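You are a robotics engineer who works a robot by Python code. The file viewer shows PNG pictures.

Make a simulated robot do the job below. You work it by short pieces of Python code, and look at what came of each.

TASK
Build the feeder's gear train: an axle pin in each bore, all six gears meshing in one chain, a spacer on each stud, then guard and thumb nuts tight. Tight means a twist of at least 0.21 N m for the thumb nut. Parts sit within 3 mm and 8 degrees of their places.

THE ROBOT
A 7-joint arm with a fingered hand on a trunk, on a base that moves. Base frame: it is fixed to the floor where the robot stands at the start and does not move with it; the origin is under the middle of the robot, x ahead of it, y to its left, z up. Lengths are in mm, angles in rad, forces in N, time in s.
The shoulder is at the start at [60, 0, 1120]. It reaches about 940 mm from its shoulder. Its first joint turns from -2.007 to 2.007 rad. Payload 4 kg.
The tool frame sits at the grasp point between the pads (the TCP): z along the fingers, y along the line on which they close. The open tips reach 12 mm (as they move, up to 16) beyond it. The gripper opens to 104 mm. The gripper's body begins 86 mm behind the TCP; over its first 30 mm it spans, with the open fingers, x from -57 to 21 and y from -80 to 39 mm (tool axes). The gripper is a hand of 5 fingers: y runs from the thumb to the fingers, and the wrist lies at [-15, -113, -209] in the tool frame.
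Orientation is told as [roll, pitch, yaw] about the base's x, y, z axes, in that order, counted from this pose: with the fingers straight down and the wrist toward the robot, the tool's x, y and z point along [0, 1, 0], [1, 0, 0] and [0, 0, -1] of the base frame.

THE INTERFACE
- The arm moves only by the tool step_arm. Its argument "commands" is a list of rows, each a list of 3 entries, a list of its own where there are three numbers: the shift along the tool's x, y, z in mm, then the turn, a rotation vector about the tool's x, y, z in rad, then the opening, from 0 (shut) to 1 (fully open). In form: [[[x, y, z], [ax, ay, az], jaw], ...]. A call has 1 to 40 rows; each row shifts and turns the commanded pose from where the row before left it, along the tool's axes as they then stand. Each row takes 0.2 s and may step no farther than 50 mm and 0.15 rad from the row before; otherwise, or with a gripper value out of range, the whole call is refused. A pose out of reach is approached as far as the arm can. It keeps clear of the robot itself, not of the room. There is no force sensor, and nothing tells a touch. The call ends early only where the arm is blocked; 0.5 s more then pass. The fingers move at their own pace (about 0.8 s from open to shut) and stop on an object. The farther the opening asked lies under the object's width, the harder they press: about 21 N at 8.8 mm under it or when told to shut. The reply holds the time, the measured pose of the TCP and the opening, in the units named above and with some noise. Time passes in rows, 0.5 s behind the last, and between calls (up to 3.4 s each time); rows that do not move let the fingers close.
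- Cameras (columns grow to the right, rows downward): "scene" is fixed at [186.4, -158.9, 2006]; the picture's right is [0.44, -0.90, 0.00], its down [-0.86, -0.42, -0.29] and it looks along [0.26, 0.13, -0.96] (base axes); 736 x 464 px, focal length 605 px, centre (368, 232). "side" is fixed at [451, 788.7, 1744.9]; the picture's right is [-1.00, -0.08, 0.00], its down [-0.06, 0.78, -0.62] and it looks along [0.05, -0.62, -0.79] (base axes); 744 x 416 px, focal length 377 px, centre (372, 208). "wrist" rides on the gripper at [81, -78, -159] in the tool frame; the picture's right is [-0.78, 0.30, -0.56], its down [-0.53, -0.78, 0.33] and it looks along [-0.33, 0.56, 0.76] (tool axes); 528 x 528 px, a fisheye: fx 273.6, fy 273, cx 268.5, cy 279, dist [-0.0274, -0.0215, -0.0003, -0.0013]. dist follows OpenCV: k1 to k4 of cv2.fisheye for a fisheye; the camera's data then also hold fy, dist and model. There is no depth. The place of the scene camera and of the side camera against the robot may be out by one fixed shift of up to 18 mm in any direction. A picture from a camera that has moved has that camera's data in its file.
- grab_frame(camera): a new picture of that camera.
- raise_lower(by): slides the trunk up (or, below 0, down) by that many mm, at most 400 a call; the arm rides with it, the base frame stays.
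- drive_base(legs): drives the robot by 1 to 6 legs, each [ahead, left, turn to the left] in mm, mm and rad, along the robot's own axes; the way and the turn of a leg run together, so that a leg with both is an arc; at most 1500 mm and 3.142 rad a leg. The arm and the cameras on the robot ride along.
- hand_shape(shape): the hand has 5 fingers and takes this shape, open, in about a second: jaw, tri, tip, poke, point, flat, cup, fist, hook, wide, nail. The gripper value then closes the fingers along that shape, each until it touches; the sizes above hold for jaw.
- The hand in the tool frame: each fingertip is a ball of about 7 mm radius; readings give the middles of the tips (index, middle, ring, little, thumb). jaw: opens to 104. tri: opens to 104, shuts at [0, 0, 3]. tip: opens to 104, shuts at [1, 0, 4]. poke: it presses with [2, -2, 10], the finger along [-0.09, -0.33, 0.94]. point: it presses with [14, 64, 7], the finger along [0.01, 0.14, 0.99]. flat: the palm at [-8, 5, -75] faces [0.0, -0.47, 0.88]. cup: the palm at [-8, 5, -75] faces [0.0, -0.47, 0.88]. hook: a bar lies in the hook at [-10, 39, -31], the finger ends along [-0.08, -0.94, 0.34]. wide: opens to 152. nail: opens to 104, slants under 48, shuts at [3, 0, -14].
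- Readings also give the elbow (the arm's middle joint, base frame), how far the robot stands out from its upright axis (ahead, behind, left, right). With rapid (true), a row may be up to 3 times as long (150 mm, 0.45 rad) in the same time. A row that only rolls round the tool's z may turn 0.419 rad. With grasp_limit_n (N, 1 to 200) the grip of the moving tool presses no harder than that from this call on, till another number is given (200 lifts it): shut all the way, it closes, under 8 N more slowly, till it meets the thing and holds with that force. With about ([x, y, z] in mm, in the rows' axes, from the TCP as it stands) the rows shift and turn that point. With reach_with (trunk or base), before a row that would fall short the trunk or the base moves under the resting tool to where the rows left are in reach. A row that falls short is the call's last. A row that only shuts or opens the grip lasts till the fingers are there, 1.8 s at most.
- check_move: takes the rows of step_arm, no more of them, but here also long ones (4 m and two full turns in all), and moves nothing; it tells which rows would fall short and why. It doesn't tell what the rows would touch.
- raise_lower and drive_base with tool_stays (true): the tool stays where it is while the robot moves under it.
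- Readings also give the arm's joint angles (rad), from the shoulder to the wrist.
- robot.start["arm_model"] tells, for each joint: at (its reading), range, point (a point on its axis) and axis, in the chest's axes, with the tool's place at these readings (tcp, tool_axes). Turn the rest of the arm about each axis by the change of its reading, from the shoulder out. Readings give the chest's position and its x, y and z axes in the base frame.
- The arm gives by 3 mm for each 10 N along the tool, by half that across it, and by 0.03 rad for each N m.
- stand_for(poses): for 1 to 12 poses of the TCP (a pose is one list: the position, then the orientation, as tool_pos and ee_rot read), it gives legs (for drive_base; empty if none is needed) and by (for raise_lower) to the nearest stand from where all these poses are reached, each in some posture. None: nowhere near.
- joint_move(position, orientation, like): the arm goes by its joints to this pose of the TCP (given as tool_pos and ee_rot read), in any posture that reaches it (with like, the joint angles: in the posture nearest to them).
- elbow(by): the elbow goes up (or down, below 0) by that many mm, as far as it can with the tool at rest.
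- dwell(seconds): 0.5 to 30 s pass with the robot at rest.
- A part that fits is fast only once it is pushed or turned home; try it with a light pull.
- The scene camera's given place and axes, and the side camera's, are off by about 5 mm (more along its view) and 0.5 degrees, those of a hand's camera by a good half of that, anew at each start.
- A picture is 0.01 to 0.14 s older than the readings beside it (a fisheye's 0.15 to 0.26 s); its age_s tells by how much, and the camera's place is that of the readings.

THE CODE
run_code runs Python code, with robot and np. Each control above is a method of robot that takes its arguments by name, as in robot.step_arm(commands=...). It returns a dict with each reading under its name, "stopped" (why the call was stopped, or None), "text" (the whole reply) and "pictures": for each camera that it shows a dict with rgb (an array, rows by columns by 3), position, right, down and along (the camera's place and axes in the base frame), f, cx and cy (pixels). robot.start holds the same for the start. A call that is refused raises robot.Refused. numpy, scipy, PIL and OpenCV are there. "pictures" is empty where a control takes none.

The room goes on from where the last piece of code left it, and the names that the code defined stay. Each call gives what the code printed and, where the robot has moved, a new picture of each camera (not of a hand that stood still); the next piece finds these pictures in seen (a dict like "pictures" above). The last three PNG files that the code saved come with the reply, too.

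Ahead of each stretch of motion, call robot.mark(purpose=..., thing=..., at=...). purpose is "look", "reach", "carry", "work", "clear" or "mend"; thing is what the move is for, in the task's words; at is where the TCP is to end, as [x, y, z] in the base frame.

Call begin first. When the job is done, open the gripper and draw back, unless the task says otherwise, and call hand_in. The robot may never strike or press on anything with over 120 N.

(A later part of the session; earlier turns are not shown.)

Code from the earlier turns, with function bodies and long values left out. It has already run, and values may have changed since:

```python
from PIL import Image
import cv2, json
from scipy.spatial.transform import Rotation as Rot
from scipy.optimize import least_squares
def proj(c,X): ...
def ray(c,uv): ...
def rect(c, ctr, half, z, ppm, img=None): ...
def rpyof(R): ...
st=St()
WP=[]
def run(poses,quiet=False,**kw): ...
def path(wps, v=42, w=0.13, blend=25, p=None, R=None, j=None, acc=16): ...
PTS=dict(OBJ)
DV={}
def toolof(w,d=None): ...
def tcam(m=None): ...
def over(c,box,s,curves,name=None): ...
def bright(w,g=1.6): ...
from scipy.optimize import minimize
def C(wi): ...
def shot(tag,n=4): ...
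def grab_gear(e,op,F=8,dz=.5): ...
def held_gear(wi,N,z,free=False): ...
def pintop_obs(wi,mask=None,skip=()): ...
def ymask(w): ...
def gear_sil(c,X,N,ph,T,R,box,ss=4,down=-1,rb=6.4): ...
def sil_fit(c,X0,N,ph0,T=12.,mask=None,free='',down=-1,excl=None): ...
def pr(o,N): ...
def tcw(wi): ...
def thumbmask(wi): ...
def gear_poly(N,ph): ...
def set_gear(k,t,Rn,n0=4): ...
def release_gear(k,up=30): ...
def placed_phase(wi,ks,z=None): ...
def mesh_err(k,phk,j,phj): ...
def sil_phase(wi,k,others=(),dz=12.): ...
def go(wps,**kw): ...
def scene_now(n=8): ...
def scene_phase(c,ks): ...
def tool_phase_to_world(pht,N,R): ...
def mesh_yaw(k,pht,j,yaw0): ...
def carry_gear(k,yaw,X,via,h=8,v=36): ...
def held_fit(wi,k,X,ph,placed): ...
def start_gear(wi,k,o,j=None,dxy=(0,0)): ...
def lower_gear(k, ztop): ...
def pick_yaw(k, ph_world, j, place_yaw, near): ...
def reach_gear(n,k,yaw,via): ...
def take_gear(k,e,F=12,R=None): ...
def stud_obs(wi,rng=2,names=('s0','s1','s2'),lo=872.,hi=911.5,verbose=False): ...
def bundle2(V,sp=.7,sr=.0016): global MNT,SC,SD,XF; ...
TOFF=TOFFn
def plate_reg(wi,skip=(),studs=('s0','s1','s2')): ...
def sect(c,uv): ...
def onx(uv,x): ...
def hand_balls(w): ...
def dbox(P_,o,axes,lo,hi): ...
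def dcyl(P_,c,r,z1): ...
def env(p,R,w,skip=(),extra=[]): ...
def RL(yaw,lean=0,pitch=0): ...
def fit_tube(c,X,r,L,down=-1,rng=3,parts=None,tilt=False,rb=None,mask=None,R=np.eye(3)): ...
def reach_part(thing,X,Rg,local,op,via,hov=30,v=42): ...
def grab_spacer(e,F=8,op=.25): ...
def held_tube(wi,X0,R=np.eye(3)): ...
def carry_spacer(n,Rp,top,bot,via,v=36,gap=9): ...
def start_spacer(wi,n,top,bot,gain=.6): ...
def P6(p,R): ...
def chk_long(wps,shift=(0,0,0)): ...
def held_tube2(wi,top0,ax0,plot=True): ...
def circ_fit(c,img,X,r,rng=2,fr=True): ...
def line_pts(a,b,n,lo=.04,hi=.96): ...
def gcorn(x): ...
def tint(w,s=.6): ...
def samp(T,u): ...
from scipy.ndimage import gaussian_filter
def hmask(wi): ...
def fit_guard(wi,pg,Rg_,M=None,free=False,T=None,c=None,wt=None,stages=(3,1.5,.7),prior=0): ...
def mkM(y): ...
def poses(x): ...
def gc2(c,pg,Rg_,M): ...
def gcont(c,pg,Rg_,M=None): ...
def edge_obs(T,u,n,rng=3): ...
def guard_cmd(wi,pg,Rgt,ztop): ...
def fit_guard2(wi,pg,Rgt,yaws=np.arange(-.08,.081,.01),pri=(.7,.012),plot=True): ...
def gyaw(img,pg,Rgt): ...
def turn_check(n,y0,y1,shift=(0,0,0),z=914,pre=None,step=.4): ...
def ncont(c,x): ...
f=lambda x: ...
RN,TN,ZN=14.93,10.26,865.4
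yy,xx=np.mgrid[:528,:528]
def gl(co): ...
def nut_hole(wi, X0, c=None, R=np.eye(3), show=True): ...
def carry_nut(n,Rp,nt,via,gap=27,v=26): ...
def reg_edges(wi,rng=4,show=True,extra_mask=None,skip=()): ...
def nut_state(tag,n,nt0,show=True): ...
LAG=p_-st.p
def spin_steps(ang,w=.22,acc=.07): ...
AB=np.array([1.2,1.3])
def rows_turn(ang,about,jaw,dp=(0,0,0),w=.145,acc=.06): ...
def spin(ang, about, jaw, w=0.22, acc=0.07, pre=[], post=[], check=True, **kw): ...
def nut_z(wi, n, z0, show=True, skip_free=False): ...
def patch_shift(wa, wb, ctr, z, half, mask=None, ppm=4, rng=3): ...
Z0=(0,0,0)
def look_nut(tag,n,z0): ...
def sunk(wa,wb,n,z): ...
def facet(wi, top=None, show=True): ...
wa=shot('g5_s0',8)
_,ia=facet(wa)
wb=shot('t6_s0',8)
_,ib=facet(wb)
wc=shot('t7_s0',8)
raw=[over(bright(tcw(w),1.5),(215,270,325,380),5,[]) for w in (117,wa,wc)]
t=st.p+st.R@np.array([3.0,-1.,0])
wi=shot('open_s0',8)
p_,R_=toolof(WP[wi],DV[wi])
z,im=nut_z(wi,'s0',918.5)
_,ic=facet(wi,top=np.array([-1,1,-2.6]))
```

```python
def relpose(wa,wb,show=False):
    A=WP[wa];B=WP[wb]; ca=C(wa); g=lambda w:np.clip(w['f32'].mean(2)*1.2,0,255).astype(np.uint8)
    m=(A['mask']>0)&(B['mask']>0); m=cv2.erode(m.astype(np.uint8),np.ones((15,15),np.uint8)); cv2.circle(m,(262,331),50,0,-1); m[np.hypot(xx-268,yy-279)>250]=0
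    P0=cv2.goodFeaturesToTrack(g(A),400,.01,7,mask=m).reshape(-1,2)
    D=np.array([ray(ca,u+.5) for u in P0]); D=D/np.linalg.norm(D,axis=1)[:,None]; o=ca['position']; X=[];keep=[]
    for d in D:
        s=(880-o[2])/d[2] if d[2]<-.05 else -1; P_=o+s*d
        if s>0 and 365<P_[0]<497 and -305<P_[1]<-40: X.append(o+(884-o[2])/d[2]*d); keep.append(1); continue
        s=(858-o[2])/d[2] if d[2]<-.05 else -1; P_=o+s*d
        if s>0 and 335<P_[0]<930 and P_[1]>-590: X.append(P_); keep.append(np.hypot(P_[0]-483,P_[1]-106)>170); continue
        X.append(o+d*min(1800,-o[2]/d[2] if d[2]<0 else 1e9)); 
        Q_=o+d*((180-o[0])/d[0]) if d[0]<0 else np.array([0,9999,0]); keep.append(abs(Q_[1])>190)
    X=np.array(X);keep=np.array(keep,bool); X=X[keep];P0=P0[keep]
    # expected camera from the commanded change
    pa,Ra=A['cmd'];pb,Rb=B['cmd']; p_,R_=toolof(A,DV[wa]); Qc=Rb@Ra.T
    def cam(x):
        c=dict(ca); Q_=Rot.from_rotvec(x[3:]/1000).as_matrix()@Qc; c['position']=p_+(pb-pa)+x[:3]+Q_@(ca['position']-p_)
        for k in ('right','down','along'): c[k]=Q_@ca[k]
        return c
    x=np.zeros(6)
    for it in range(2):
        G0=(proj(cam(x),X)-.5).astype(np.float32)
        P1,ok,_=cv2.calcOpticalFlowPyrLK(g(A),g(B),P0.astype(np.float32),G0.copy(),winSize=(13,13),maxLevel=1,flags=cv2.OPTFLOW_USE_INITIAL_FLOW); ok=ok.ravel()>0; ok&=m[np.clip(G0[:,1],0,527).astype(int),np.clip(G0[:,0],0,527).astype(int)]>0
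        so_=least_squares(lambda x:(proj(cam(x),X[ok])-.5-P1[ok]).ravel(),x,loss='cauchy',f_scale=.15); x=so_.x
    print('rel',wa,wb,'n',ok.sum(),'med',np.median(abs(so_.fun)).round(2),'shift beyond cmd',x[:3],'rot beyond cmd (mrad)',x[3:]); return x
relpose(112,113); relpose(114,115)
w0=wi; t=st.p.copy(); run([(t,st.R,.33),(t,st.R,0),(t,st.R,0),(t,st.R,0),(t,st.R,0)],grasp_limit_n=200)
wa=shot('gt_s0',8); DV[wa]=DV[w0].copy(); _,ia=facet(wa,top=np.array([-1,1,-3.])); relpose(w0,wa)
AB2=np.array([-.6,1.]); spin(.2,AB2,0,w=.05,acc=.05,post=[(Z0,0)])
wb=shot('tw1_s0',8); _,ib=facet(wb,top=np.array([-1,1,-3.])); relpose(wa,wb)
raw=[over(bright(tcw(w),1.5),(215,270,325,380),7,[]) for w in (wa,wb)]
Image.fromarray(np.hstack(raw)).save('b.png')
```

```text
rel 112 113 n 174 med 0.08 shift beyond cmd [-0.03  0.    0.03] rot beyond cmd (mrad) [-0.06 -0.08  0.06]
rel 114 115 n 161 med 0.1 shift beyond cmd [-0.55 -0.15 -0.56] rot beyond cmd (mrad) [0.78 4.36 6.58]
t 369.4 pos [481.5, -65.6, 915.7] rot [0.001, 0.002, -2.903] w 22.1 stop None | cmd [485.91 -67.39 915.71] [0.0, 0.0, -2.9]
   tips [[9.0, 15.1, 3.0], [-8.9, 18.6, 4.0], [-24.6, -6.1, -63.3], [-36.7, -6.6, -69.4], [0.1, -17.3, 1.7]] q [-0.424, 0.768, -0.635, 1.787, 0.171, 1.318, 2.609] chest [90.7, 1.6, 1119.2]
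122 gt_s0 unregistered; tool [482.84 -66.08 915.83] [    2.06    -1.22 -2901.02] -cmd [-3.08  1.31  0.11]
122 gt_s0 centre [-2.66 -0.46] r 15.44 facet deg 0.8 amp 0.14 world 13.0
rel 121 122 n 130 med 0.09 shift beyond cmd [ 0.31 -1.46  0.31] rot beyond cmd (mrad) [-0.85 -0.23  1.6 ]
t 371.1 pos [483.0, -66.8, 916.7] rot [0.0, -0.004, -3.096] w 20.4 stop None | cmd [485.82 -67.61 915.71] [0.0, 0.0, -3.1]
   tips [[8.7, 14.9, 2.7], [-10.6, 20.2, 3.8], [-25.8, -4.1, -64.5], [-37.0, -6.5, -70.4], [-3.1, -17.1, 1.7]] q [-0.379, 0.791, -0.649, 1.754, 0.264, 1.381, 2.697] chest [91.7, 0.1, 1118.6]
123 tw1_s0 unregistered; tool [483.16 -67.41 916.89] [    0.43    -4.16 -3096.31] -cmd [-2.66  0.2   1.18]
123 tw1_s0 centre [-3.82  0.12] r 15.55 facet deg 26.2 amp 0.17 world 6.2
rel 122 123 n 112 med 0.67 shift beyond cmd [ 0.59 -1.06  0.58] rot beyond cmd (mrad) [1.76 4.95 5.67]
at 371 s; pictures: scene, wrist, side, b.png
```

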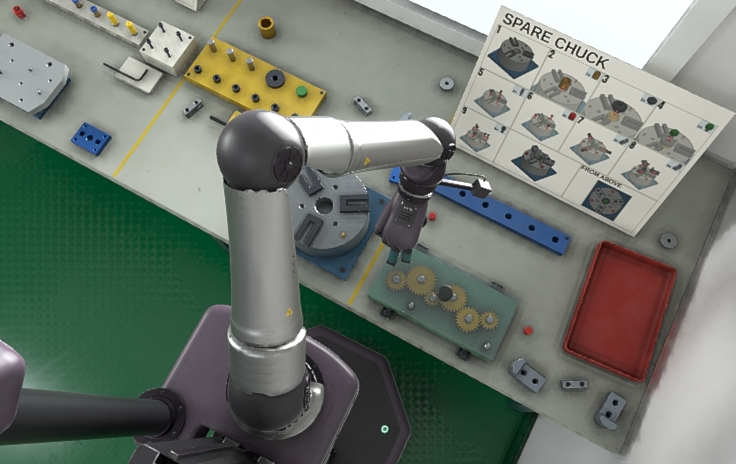

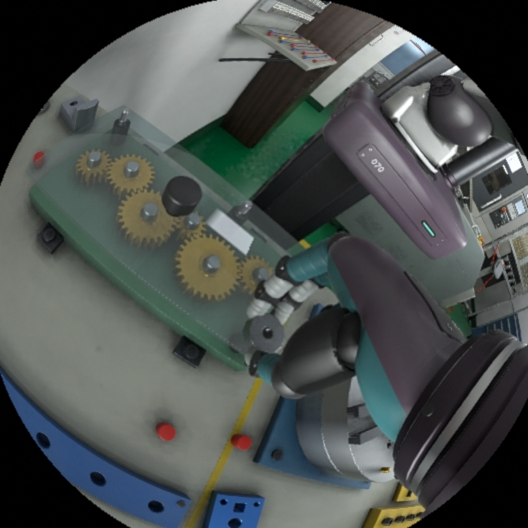

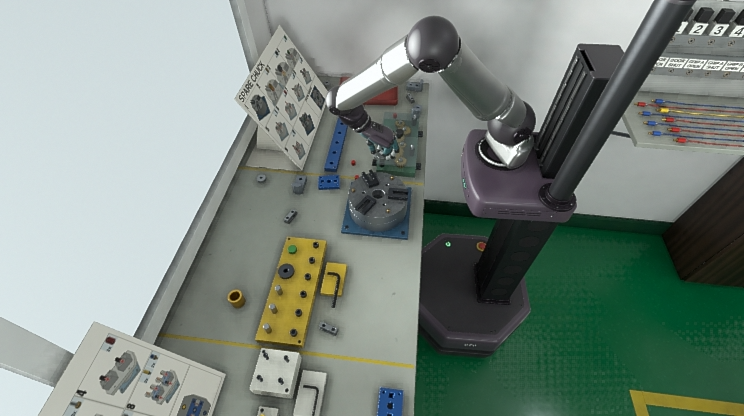

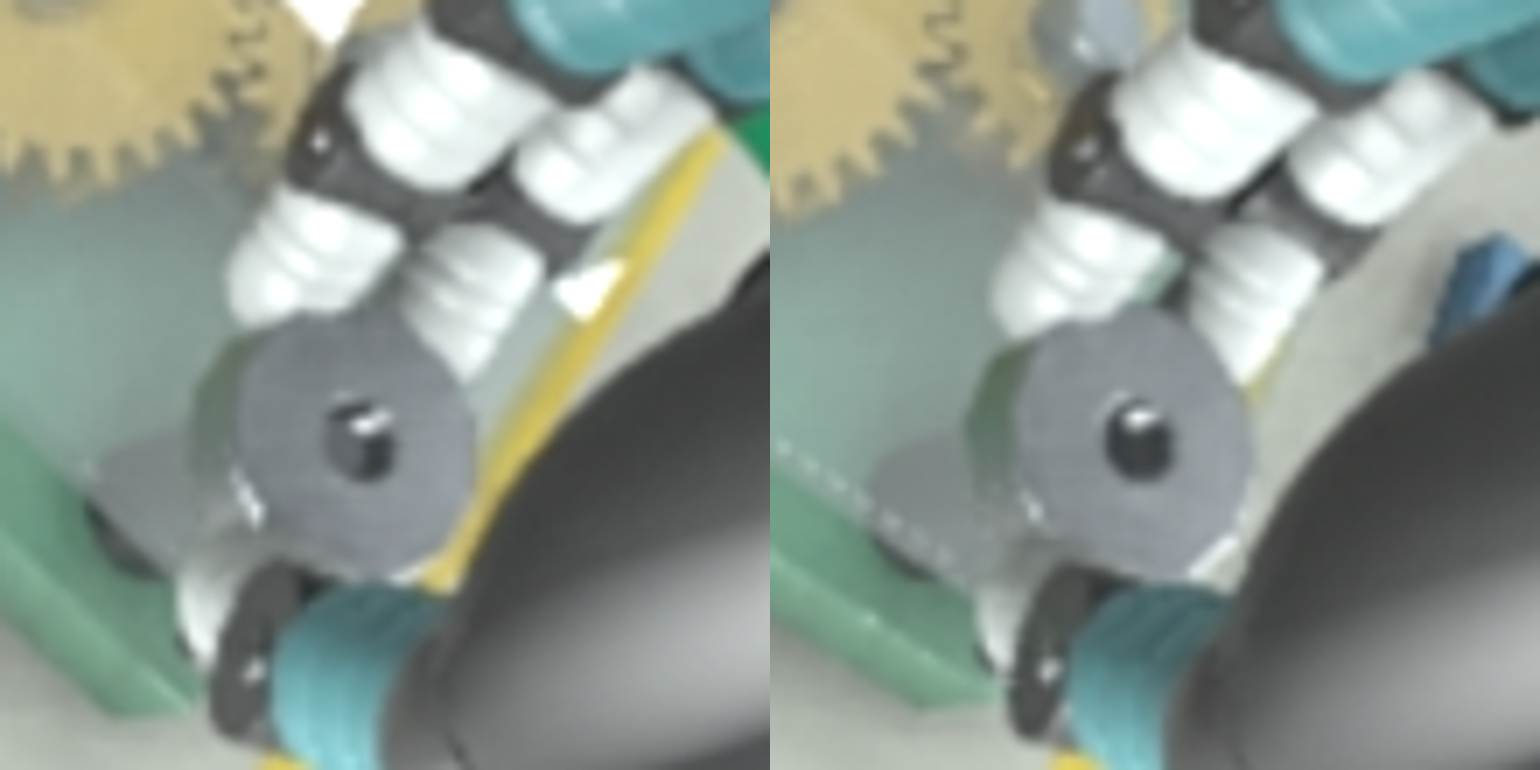

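```python
spin(.25,AB2,0,w=.05,acc=.05,post=[(Z0,0)])
wc=shot('tw2_s0',8); 
for w in (wb,wc):
    DV[w][:]=0; p_,R_=toolof(WP[w],DV[w]); DV[w][:3]+=.6*(WP[w]['cmd'][0]+[-3.5,2.5,0]-p_)*[1,1,0]; reg_edges(w,2.4,show=False,skip=('s0',)); nut_z(w,'s0',918.5)
relpose(wb,wc); _,ic=facet(wc,top=np.array([-1,1,-3.]))
raw=[over(bright(tcw(w),1.5),(215,270,325,380),5,[]) for w in (wa,wb,wc)]
Image.fromarray(np.hstack(raw)).save('b.png')
```

```text
t 372.9 pos [481.6, -69.2, 916.5] rot [-0.001, -0.002, 2.94] w 19.1 stop None | cmd [485.65 -67.84 915.71] [0.0, 0.0, 2.933]
   tips [[8.7, 12.4, 2.6], [-10.6, 20.2, 3.8], [-25.8, -4.1, -64.5], [-37.0, -6.5, -70.4], [6.9, -12.7, 2.6]] q [-0.321, 0.806, -0.668, 1.738, 0.382, 1.435, 2.812] chest [91.3, -0.5, 1120.5]
124 tw2_s0 unregistered; tool [482.11 -69.61 916.62] [   0.61   -2.14 2939.32] -cmd [-3.54 -1.76  0.9 ]
123 tw1_s0 pts 243 score 5.03 tool [482.02 -66.1  915.91] [    2.7     -4.47 -3097.02] -cmd [-3.81  1.51  0.19] read [483.0, -66.8, 916.7]
123 tw1_s0 yaw -3.1 nut top [918.81  -0.53] spacer foot [1.05 0.97] in tool [-3.47  1.08 -2.91]
124 tw2_s0 pts 236 score 5.04 tool [480.9  -68.17 915.72] [   1.76   -1.52 2937.79] -cmd [-4.75 -0.32  0.  ] read [481.6, -69.2, 916.5]
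124 tw2_s0 yaw 2.94 nut top [917.96  -0.79] spacer foot [ 3.56 -1.73] in tool [-5.45  0.92 -2.25]
rel 123 124 n 155 med 0.93 shift beyond cmd [-0.22 -2.36  0.61] rot beyond cmd (mrad) [-0.98 -4.5  -5.49]
124 tw2_s0 centre [-3.19  2.41] r 13.2 facet deg 4.0 amp 0.08 world 14.1
at 373 s; pictures: scene, wrist, side, b.png
```

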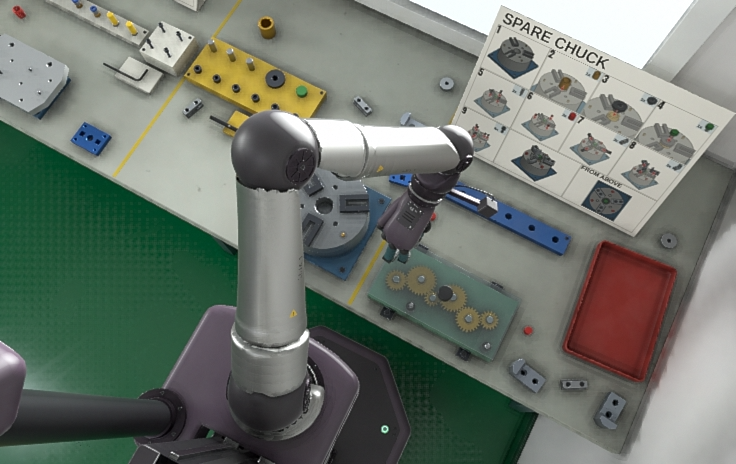

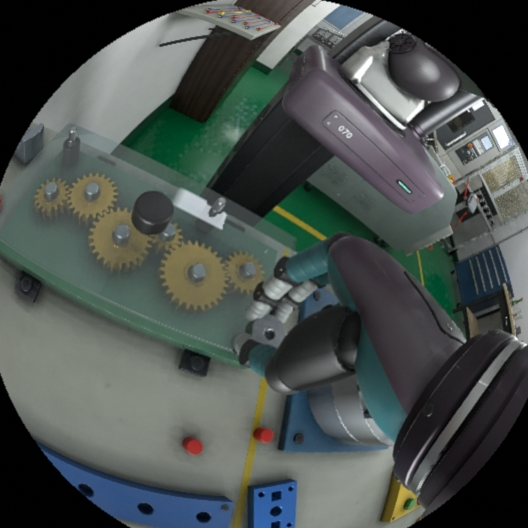

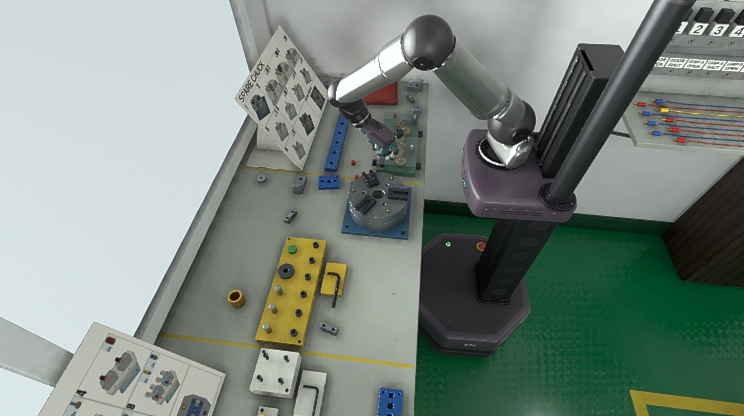

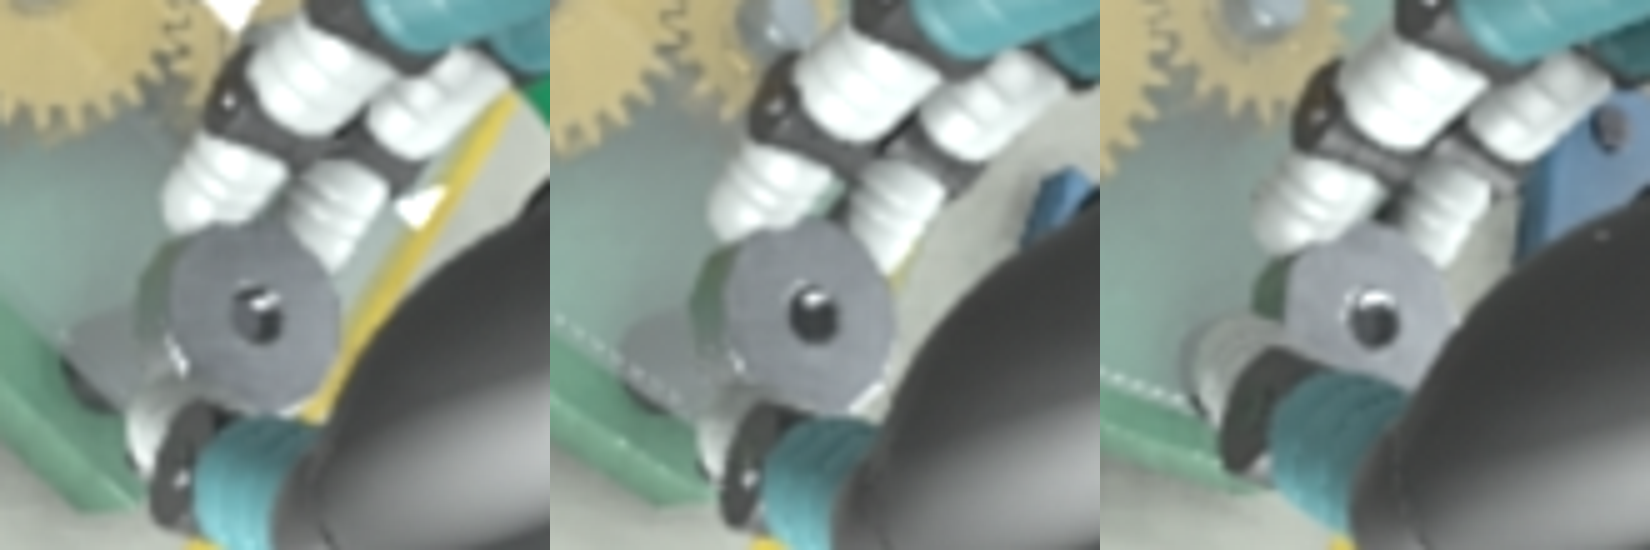

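```python
S=np.r_[PTS['ms0'][:2],0]
DV[122][:]=0; p_,R_=toolof(WP[122],DV[122]); DV[122][:3]+=.6*(WP[122]['cmd'][0]+[-3.5,2.5,0]-p_)*[1,1,0]; reg_edges(122,2.4,show=False,skip=('s0',))
def topview(w,n,z=918.5,half=21,ppm=12,gain=1.7,marks=True):
    S=np.r_[PTS['m'+n][:2],0]; im=rect(C(w),S,half,z,ppm,img=WP[w]['f32']); im=np.clip((im-im.mean())*gain+128,0,255).astype(np.uint8).copy()
    if marks:
        for a in np.radians(np.arange(0,360,30)): cv2.circle(im,(int(half*ppm-np.sin(a)*17.5*ppm),int(half*ppm-np.cos(a)*17.5*ppm)),2,(255,0,0),-1)
    cv2.putText(im,str(w),(5,20),0,.7,(255,255,0),2); return im
Image.fromarray(np.vstack([np.hstack([topview(w,'s0') for w in (117,118,120)]),np.hstack([topview(w,'s0') for w in (121,122,123)]),np.hstack([topview(w,'s0') for w in (124,119,116)])])).save('a.png')
```

```text
122 gt_s0 pts 231 score 4.99 tool [481.87 -64.74 915.96] [    4.5     -4.66 -2900.96] -cmd [-4.05  2.65  0.24] read [481.5, -65.6, 915.7]
at 373 s; pictures: a.png
```

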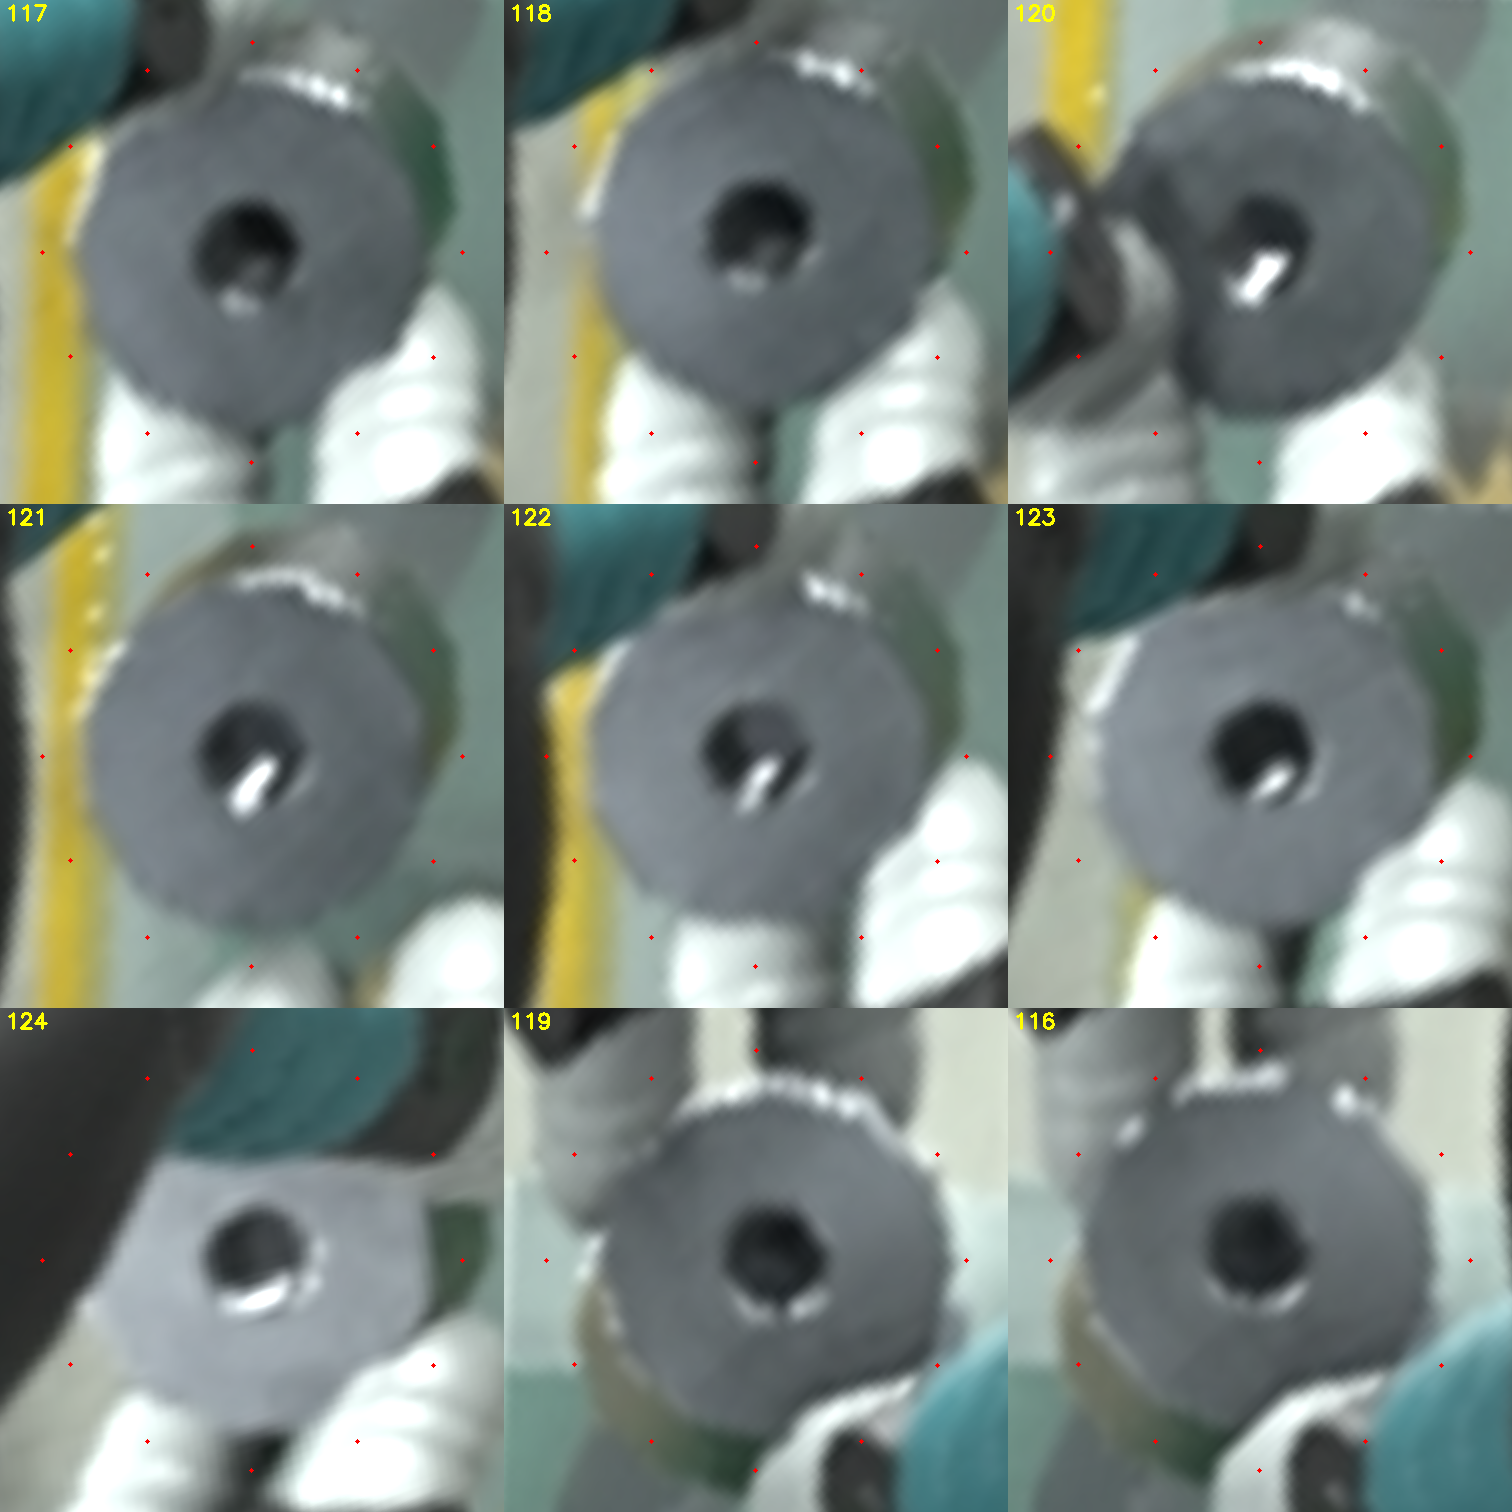

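```python
def facet2(wi,n,z=918.5,plot=False):
    w=WP[wi]; c=C(wi); img=[gaussian_filter(w['f32'][...,k].astype(float),.35) for k in range(3)]; X=np.r_[PTS['m'+n][:2],z]
    m=np.ones((528,528),np.uint8); tt=np.array(w['read']['fingertips'][4])+TOFF; u=proj(tcam(),tt);u2=proj(tcam(),tt+[0,-8,-30]); cv2.line(m,(int(u[0]),int(u[1])),(int(u2[0]),int(u2[1])),0,25)
    cv2.line(m,(int(u2[0]),int(u2[1])),(310,350),0,40)
    a=np.radians(np.arange(0,360,2.)); n3=np.c_[np.cos(a),np.sin(a),0*a]; cd=c['position'][:2]-X[:2]; cd/=np.linalg.norm(cd); near=n3[:,:2]@cd>.35
    aa=np.r_[a,a[near]]; N=np.vstack([n3,n3[near]]); dz=np.r_[0*a-.5,0*a[near]-TN+.5]; low=dz<-1
    def P_(x,r): return X+[x[0],x[1],0]+N*r[:,None]+np.c_[0*dz,0*dz,dz+low*x[3]]
    def G(x,r,h=.45):
        ua=proj(c,P_(x,r-h));ub=proj(c,P_(x,r+h)); return np.sqrt(np.sqrt(sum((samp(I,ua)-samp(I,ub))**2 for I in img))+1)
    def rad(th,r0): return r0*np.cos(np.pi/12)/np.cos((aa-th)%(np.pi/6)-np.pi/12)/0.9773
    u=proj(c,P_([0,0,0,0],np.full(len(aa),14.5))); ok=m[u[:,1].astype(int),u[:,0].astype(int)]>0
    f0=lambda x,th=None:-G(x,np.full(len(aa),14.5+x[2]) if th is None else rad(th,14.5+x[2]))[ok].mean()+1.5*x[2]**2+.1*x[3]**2
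    x0=np.array(min((f0([p,q,0,0]),p,q) for p in np.arange(-2,2.1,.5) for q in np.arange(-2,2.1,.5))[1:]+(0,0))
    opt=lambda x0,th:minimize(f0,x0,args=(th,),method='Nelder-Mead',options=dict(xatol=.01,fatol=1e-4,initial_simplex=x0+np.vstack([np.zeros(4),np.eye(4)*.15])))
    x=opt(x0,None).x; ths=np.radians(np.arange(0,30,3.)); sc=np.array([-opt(x,t).fun for t in ths]); zc=np.sum(sc*np.exp(12j*ths))/len(ths)*2; th=np.angle(zc)/12%(np.pi/6)
    print(wi,w['tag'],'world facet',round(np.degrees(th),1),'amp',round(abs(zc),3),'| hand yaw mod 30',round(np.degrees(rpyof(w['cmd'][1])[2])%30,1),'diff',round(np.degrees(th-rpyof(w['cmd'][1])[2])%30,1),'fit',x.round(2))
    return np.degrees(th)
for w in range(107,125): facet2(w,'s0',923.4-max(0,min(5,(w-108)*.5)))
```

```text
107 on_s0 world facet 15.4 amp 0.046 | hand yaw mod 30 6.1 diff 9.4 fit [-0.06  0.26  0.06 -0.06]
108 on2_s0 world facet 8.4 amp 0.033 | hand yaw mod 30 6.1 diff 2.4 fit [ 0.07  0.6   0.1  -0.17]
109 t1_s0 world facet 15.5 amp 0.081 | hand yaw mod 30 11.5 diff 4.1 fit [ 0.1  -0.78  0.02 -0.65]
110 t2_s0 world facet 26.9 amp 0.088 | hand yaw mod 30 19.6 diff 7.3 fit [-0.73  0.23  0.08 -0.58]
111 back_s0 world facet 23.2 amp 0.067 | hand yaw mod 30 6.1 diff 17.2 fit [-0.04  0.97  0.12 -0.54]
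112 back2_s0 world facet 11.0 amp 0.074 | hand yaw mod 30 9.1 diff 1.9 fit [-0.92 -0.1  -0.06 -0.29]
113 back2b_s0 world facet 11.1 amp 0.077 | hand yaw mod 30 9.1 diff 2.0 fit [-1.15  0.17 -0.03 -0.3 ]
114 back3_s0 world facet 20.1 amp 0.05 | hand yaw mod 30 9.1 diff 11.0 fit [-0.45 -0.57 -0.09 -0.32]
115 g4_s0 world facet 19.5 amp 0.068 | hand yaw mod 30 9.1 diff 10.4 fit [ 0.69 -2.05  0.06 -0.22]
116 t4_s0 world facet 20.9 amp 0.069 | hand yaw mod 30 17.2 diff 3.7 fit [-0.29  0.34 -0.02  0.27]
117 t5_s0 world facet 22.8 amp 0.095 | hand yaw mod 30 13.8 diff 9.0 fit [-0.41  0.2   0.06 -0.33]
118 g5_s0 world facet 22.3 amp 0.039 | hand yaw mod 30 9.1 diff 13.2 fit [ 0.77 -0.4   0.01 -0.24]
119 t6_s0 world facet 0.1 amp 0.046 | hand yaw mod 30 17.2 diff 13.0 fit [-0.43 -1.69 -0.05  0.27]
120 t7_s0 world facet 19.5 amp 0.037 | hand yaw mod 30 13.8 diff 5.7 fit [-0.08 -0.03 -0.03 -0.5 ]
121 open_s0 world facet 19.7 amp 0.046 | hand yaw mod 30 13.8 diff 5.9 fit [-0.78  0.    0.02 -0.36]
122 gt_s0 world facet 15.3 amp 0.037 | hand yaw mod 30 13.8 diff 1.4 fit [-0.32  0.36 -0.02 -0.32]
123 tw1_s0 world facet 17.0 amp 0.079 | hand yaw mod 30 2.4 diff 14.6 fit [-0.51 -0.14 -0.01 -0.23]
124 tw2_s0 world facet 14.2 amp 0.026 | hand yaw mod 30 18.1 diff 26.1 fit [-0.21 -0.2   0.01 -0.19]
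at 373 s; pictures: none, as the robot has not moved
```

```python
t=st.p.copy(); run([(t,st.R,.3),(t,st.R,.42),(t,st.R,.42)])
wo=shot('open2_s0',8); relpose(124,wo)
p_,R_=toolof(WP[wo],DV[wo]); DV[wo][:3]+=.6*(st.p+[-3.5,3.5,0]-p_)*[1,1,0]; reg_edges(wo,2.4,show=False,skip=('s0',)); nut_z(wo,'s0',918.5); facet2(wo,'s0')
Image.fromarray(np.hstack([topview(w,'s0') for w in (121,wo)])).save('a.png')
```

```text
t 374.5 pos [482.5, -65.7, 916.4] rot [0.002, -0.003, 2.933] w 43.8 stop None | cmd [485.65 -67.84 915.71] [0.0, 0.0, 2.933]
   tips [[9.6, 27.7, 4.5], [-9.3, 28.9, 4.1], [-25.1, -8.0, -55.6], [-35.8, -8.1, -61.6], [1.3, -30.1, 2.6]] q [-0.325, 0.806, -0.668, 1.735, 0.387, 1.44, 2.82] chest [91.3, 1.8, 1119.2]
125 open2_s0 unregistered; tool [482.66 -66.01 916.99] [  -0.24   -2.21 2931.61] -cmd [-2.99  1.83  1.28]
rel 124 125 n 207 med 0.11 shift beyond cmd [1.03 3.19 0.5 ] rot beyond cmd (mrad) [ 0.09  0.71 -8.76]
125 open2_s0 pts 235 score 5.11 tool [481.86 -64.99 916.31] [   1.93   -2.16 2929.61] -cmd [-3.79  2.85  0.6 ] read [482.5, -65.7, 916.4]
125 open2_s0 yaw 2.93 nut top [919.1    0.35] spacer foot [-2.97 -1.03] in tool [-1.35  2.07 -2.79]
125 open2_s0 world facet 19.4 amp 0.06 | hand yaw mod 30 18.1 diff 1.4 fit [-0.6   0.36  0.1  -0.45]
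at 375 s; pictures: scene, wrist, side, a.png
```

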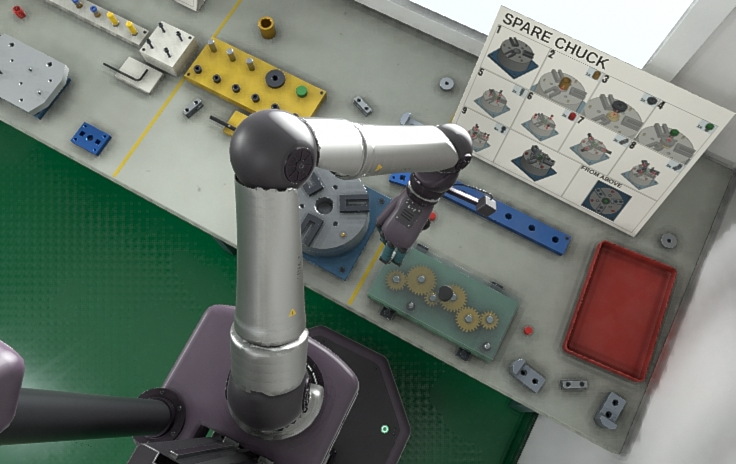

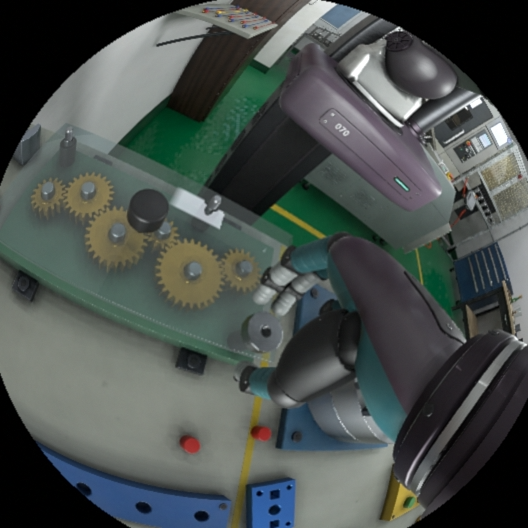

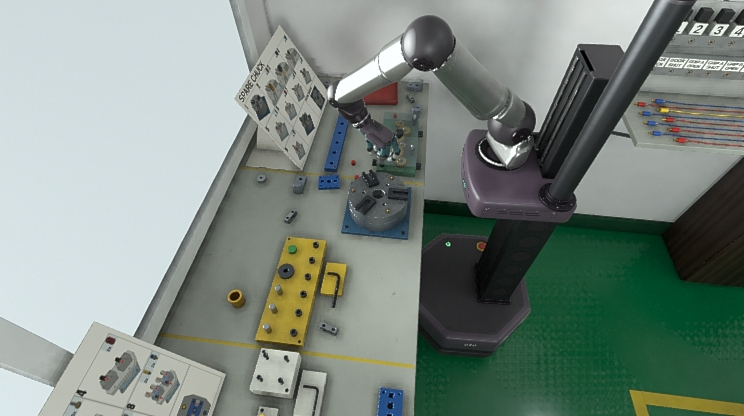

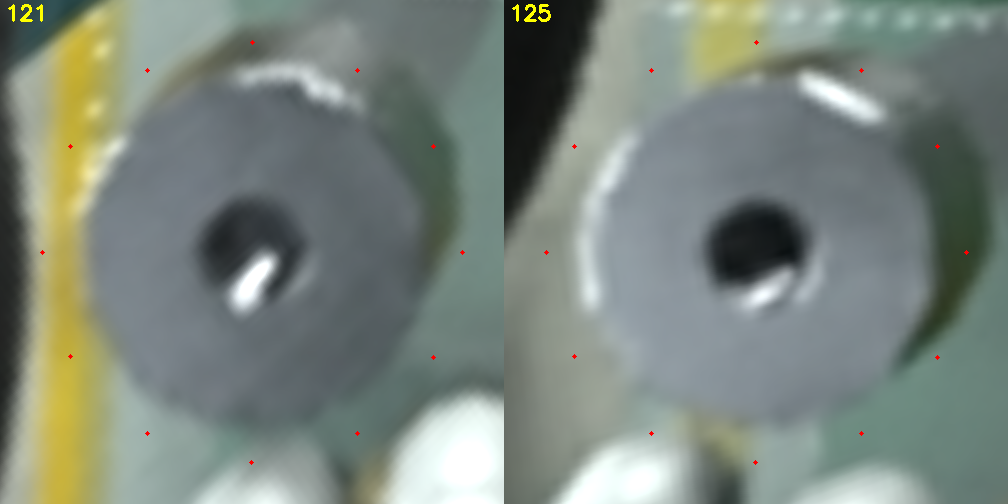

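```python
ab=np.array([-1.35,2.07]); Rn=st.R@Rot.from_rotvec([0,0,-.6]).as_matrix(); cc=st.p+st.R@np.r_[ab,0]; t=cc-Rn@np.array([1.1,1.2,0])
run(path([(t,Rn,.42)],v=10,w=.14,acc=5)+[(t,Rn,.42)])
w0=shot('open3_s0',8); p_,R_=toolof(WP[w0],DV[w0]); DV[w0][:3]+=.6*(st.p+[-3.5,3.5,0]-p_)*[1,1,0]; reg_edges(w0,2.4,show=False,skip=('s0',)); nut_z(w0,'s0',918.5); facet2(w0,'s0')
run([(t,Rn,.33),(t,Rn,0),(t,Rn,0),(t,Rn,0),(t,Rn,0)])
wa=shot('g6_s0',8); DV[wa]=DV[w0].copy(); relpose(w0,wa)
run([(t+[0,0,d],Rn,0) for d in (2,4,6,6)])
wb=shot('pull_s0',8); xb=relpose(wa,wb); print('hand rose',6+xb[2])
print(nut_hole(wa,[1,1,-2.8],tcw(wa)),nut_hole(wb,[1,1,-2.8],tcw(wb)))
raw=[over(bright(tcw(w),1.5),(215,270,325,380),7,[]) for w in (wa,wb)]
Image.fromarray(np.hstack(raw)).save('b.png')
```

```text
t 376.2 pos [480.1, -62.6, 917.0] rot [-0.002, -0.005, -2.754] w 43.9 stop None | cmd [484.6  -64.62 915.71] [0.0, 0.0, -2.75]
   tips [[9.6, 27.7, 4.5], [-9.3, 28.9, 4.1], [-23.7, -6.7, -54.8], [-35.8, -8.1, -61.6], [1.3, -30.1, 2.6]] q [-0.468, 0.75, -0.632, 1.817, 0.108, 1.272, 2.541] chest [91.1, 2.0, 1119.2]
126 open3_s0 unregistered; tool [482.19 -61.63 916.98] [   -2.93    -4.36 -2754.81] -cmd [-2.4   2.98  1.26]
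126 open3_s0 pts 224 score 4.98 tool [478.73 -60.59 916.13] [    0.06    -8.74 -2763.94] -cmd [-5.86  4.03  0.41] read [480.1, -62.6, 917.0]
126 open3_s0 yaw -2.76 nut top [920.86  -0.39] spacer foot [ 0.42 -0.38] in tool [ 2.64 -0.9  -4.74]
126 open3_s0 world facet 16.9 amp 0.062 | hand yaw mod 30 22.4 diff 24.4 fit [-1.62  0.6   0.04 -0.39]
t 378.4 pos [480.0, -63.0, 916.7] rot [-0.002, -0.005, -2.754] w 19.6 stop None | cmd [484.6  -64.62 915.71] [0.0, 0.0, -2.75]
   tips [[8.6, 16.6, 3.9], [-9.6, 15.9, 3.7], [-23.9, -5.9, -62.4], [-35.8, -6.8, -67.7], [1.0, -18.9, 2.6]] q [-0.469, 0.752, -0.632, 1.819, 0.106, 1.272, 2.541] chest [91.1, 1.8, 1119.2]
127 g6_s0 unregistered; tool [482.02 -61.97 916.76] [   -2.05    -4.98 -2754.15] -cmd [-2.57  2.65  1.04]
rel 126 127 n 128 med 0.25 shift beyond cmd [ 0.16 -0.5  -0.24] rot beyond cmd (mrad) [-0.26  1.61 16.29]
t 379.6 pos [479.4, -62.5, 918.0] rot [0.0, -0.005, -2.753] w 19.0 stop None | cmd [484.6  -64.62 921.71] [0.0, 0.0, -2.75]
   tips [[8.6, 16.4, 4.0], [-9.3, 17.3, 3.4], [-25.0, -4.4, -64.9], [-37.8, -4.4, -69.4], [1.0, -18.9, 2.6]] q [-0.471, 0.745, -0.635, 1.819, 0.105, 1.276, 2.541] chest [91.8, 1.5, 1119.0]
128 pull_s0 unregistered; tool [481.19 -62.45 918.69] [   -1.82    -5.67 -2753.19] -cmd [-3.4   2.17 -3.02]
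rel 127 128 n 141 med 0.16 shift beyond cmd [ 0.26  0.08 -4.52] rot beyond cmd (mrad) [-0.61  0.45  0.86]
hand rose 1.4816559676682273
(array([ 2.  , -1.18, -2.8 ]), np.float64(3.749208526326083)) (array([ 2.76, -1.61, -2.8 ]), np.float64(3.7441110276718748))
at 380 s; pictures: scene, wrist, side, b.png
```

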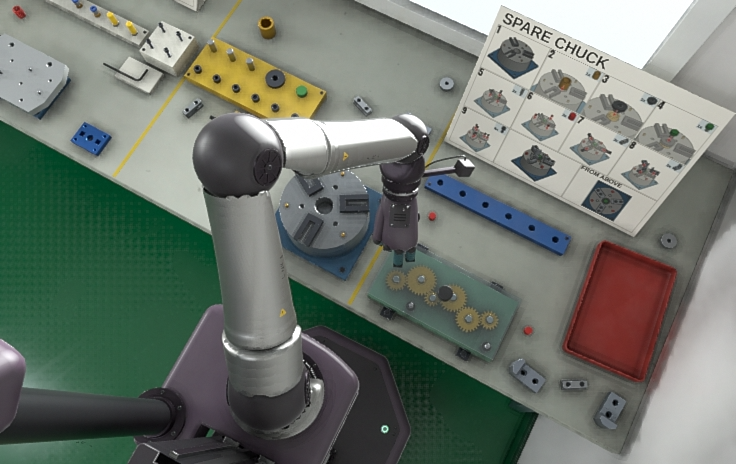

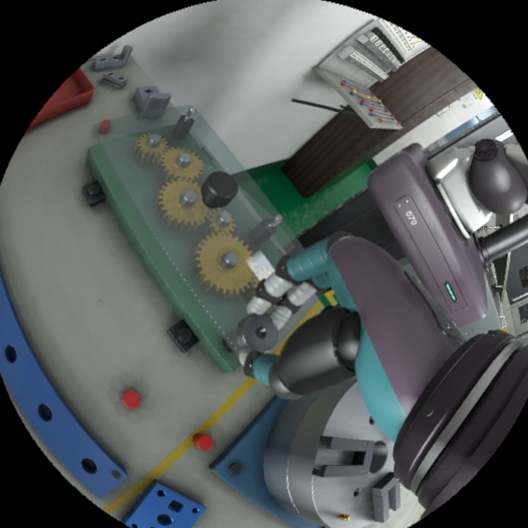

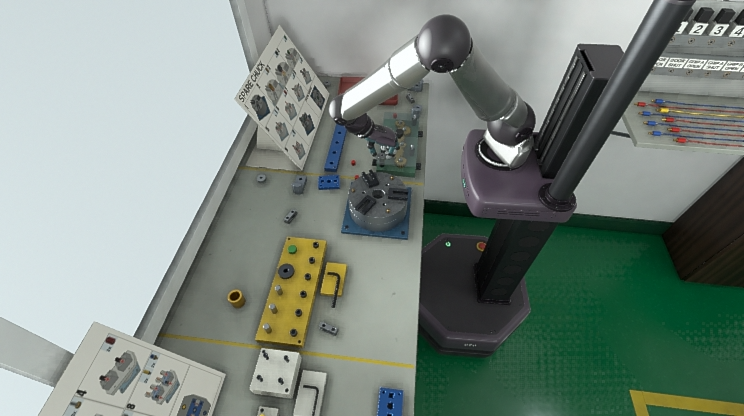

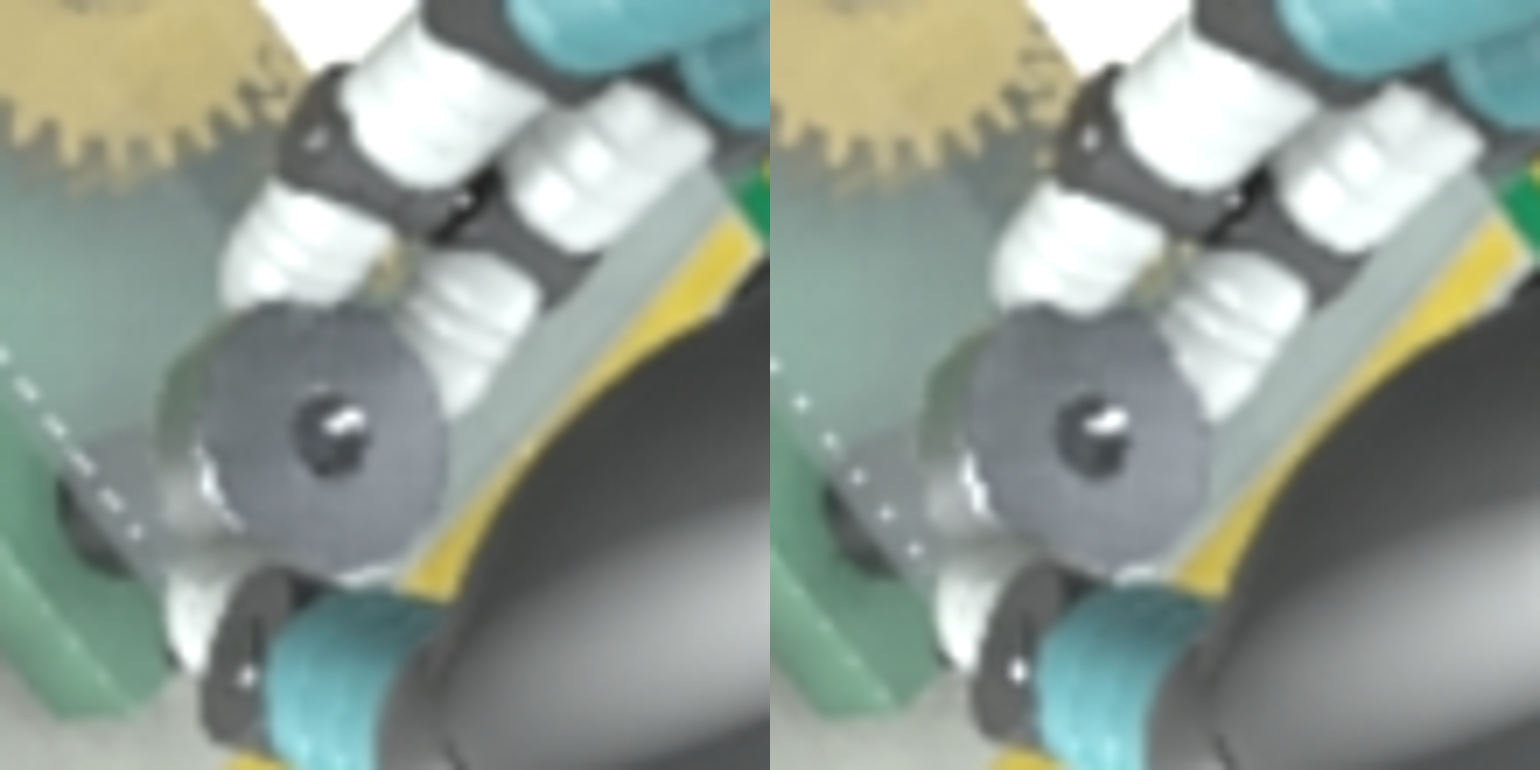

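```python
run([(t+[0,0,d],Rn,0) for d in (8,10,10,10)])
wc=shot('pull2_s0',8); DV[wb]=DV[wa].copy(); xb=relpose(wa,wc); print('hand rose',10+xb[2])
print(nut_hole(wc,[2,-1,-2.8],tcw(wc)))
raw=[over(bright(tcw(w),1.5),(215,270,325,380),5,[]) for w in (wa,wb,wc)]
Image.fromarray(np.hstack(raw)).save('b.png')
```

```text
t 380.8 pos [480.1, -64.6, 926.6] rot [0.0, -0.006, -2.755] w 15.4 stop None | cmd [484.6  -64.62 925.71] [0.0, 0.0, -2.75]
   tips [[8.4, 12.5, 3.0], [-10.1, 15.2, 3.7], [-24.9, -3.7, -65.0], [-37.8, -4.4, -69.4], [0.7, -13.0, 1.8]] q [-0.476, 0.73, -0.644, 1.815, 0.094, 1.293, 2.541] chest [91.1, 1.6, 1119.3]
129 pull2_s0 unregistered; tool [481.15 -63.61 927.59] [    0.97    -7.22 -2753.52] -cmd [-3.45  1.    1.87]
rel 127 129 n 141 med 0.34 shift beyond cmd [ 0.43 -0.95  0.57] rot beyond cmd (mrad) [-4.57  1.    1.1 ]
hand rose 10.565283496425732
(array([ 2.08,  2.73, -2.8 ]), np.float64(3.843120960746342))
at 381 s; pictures: scene, wrist, side, b.png
```

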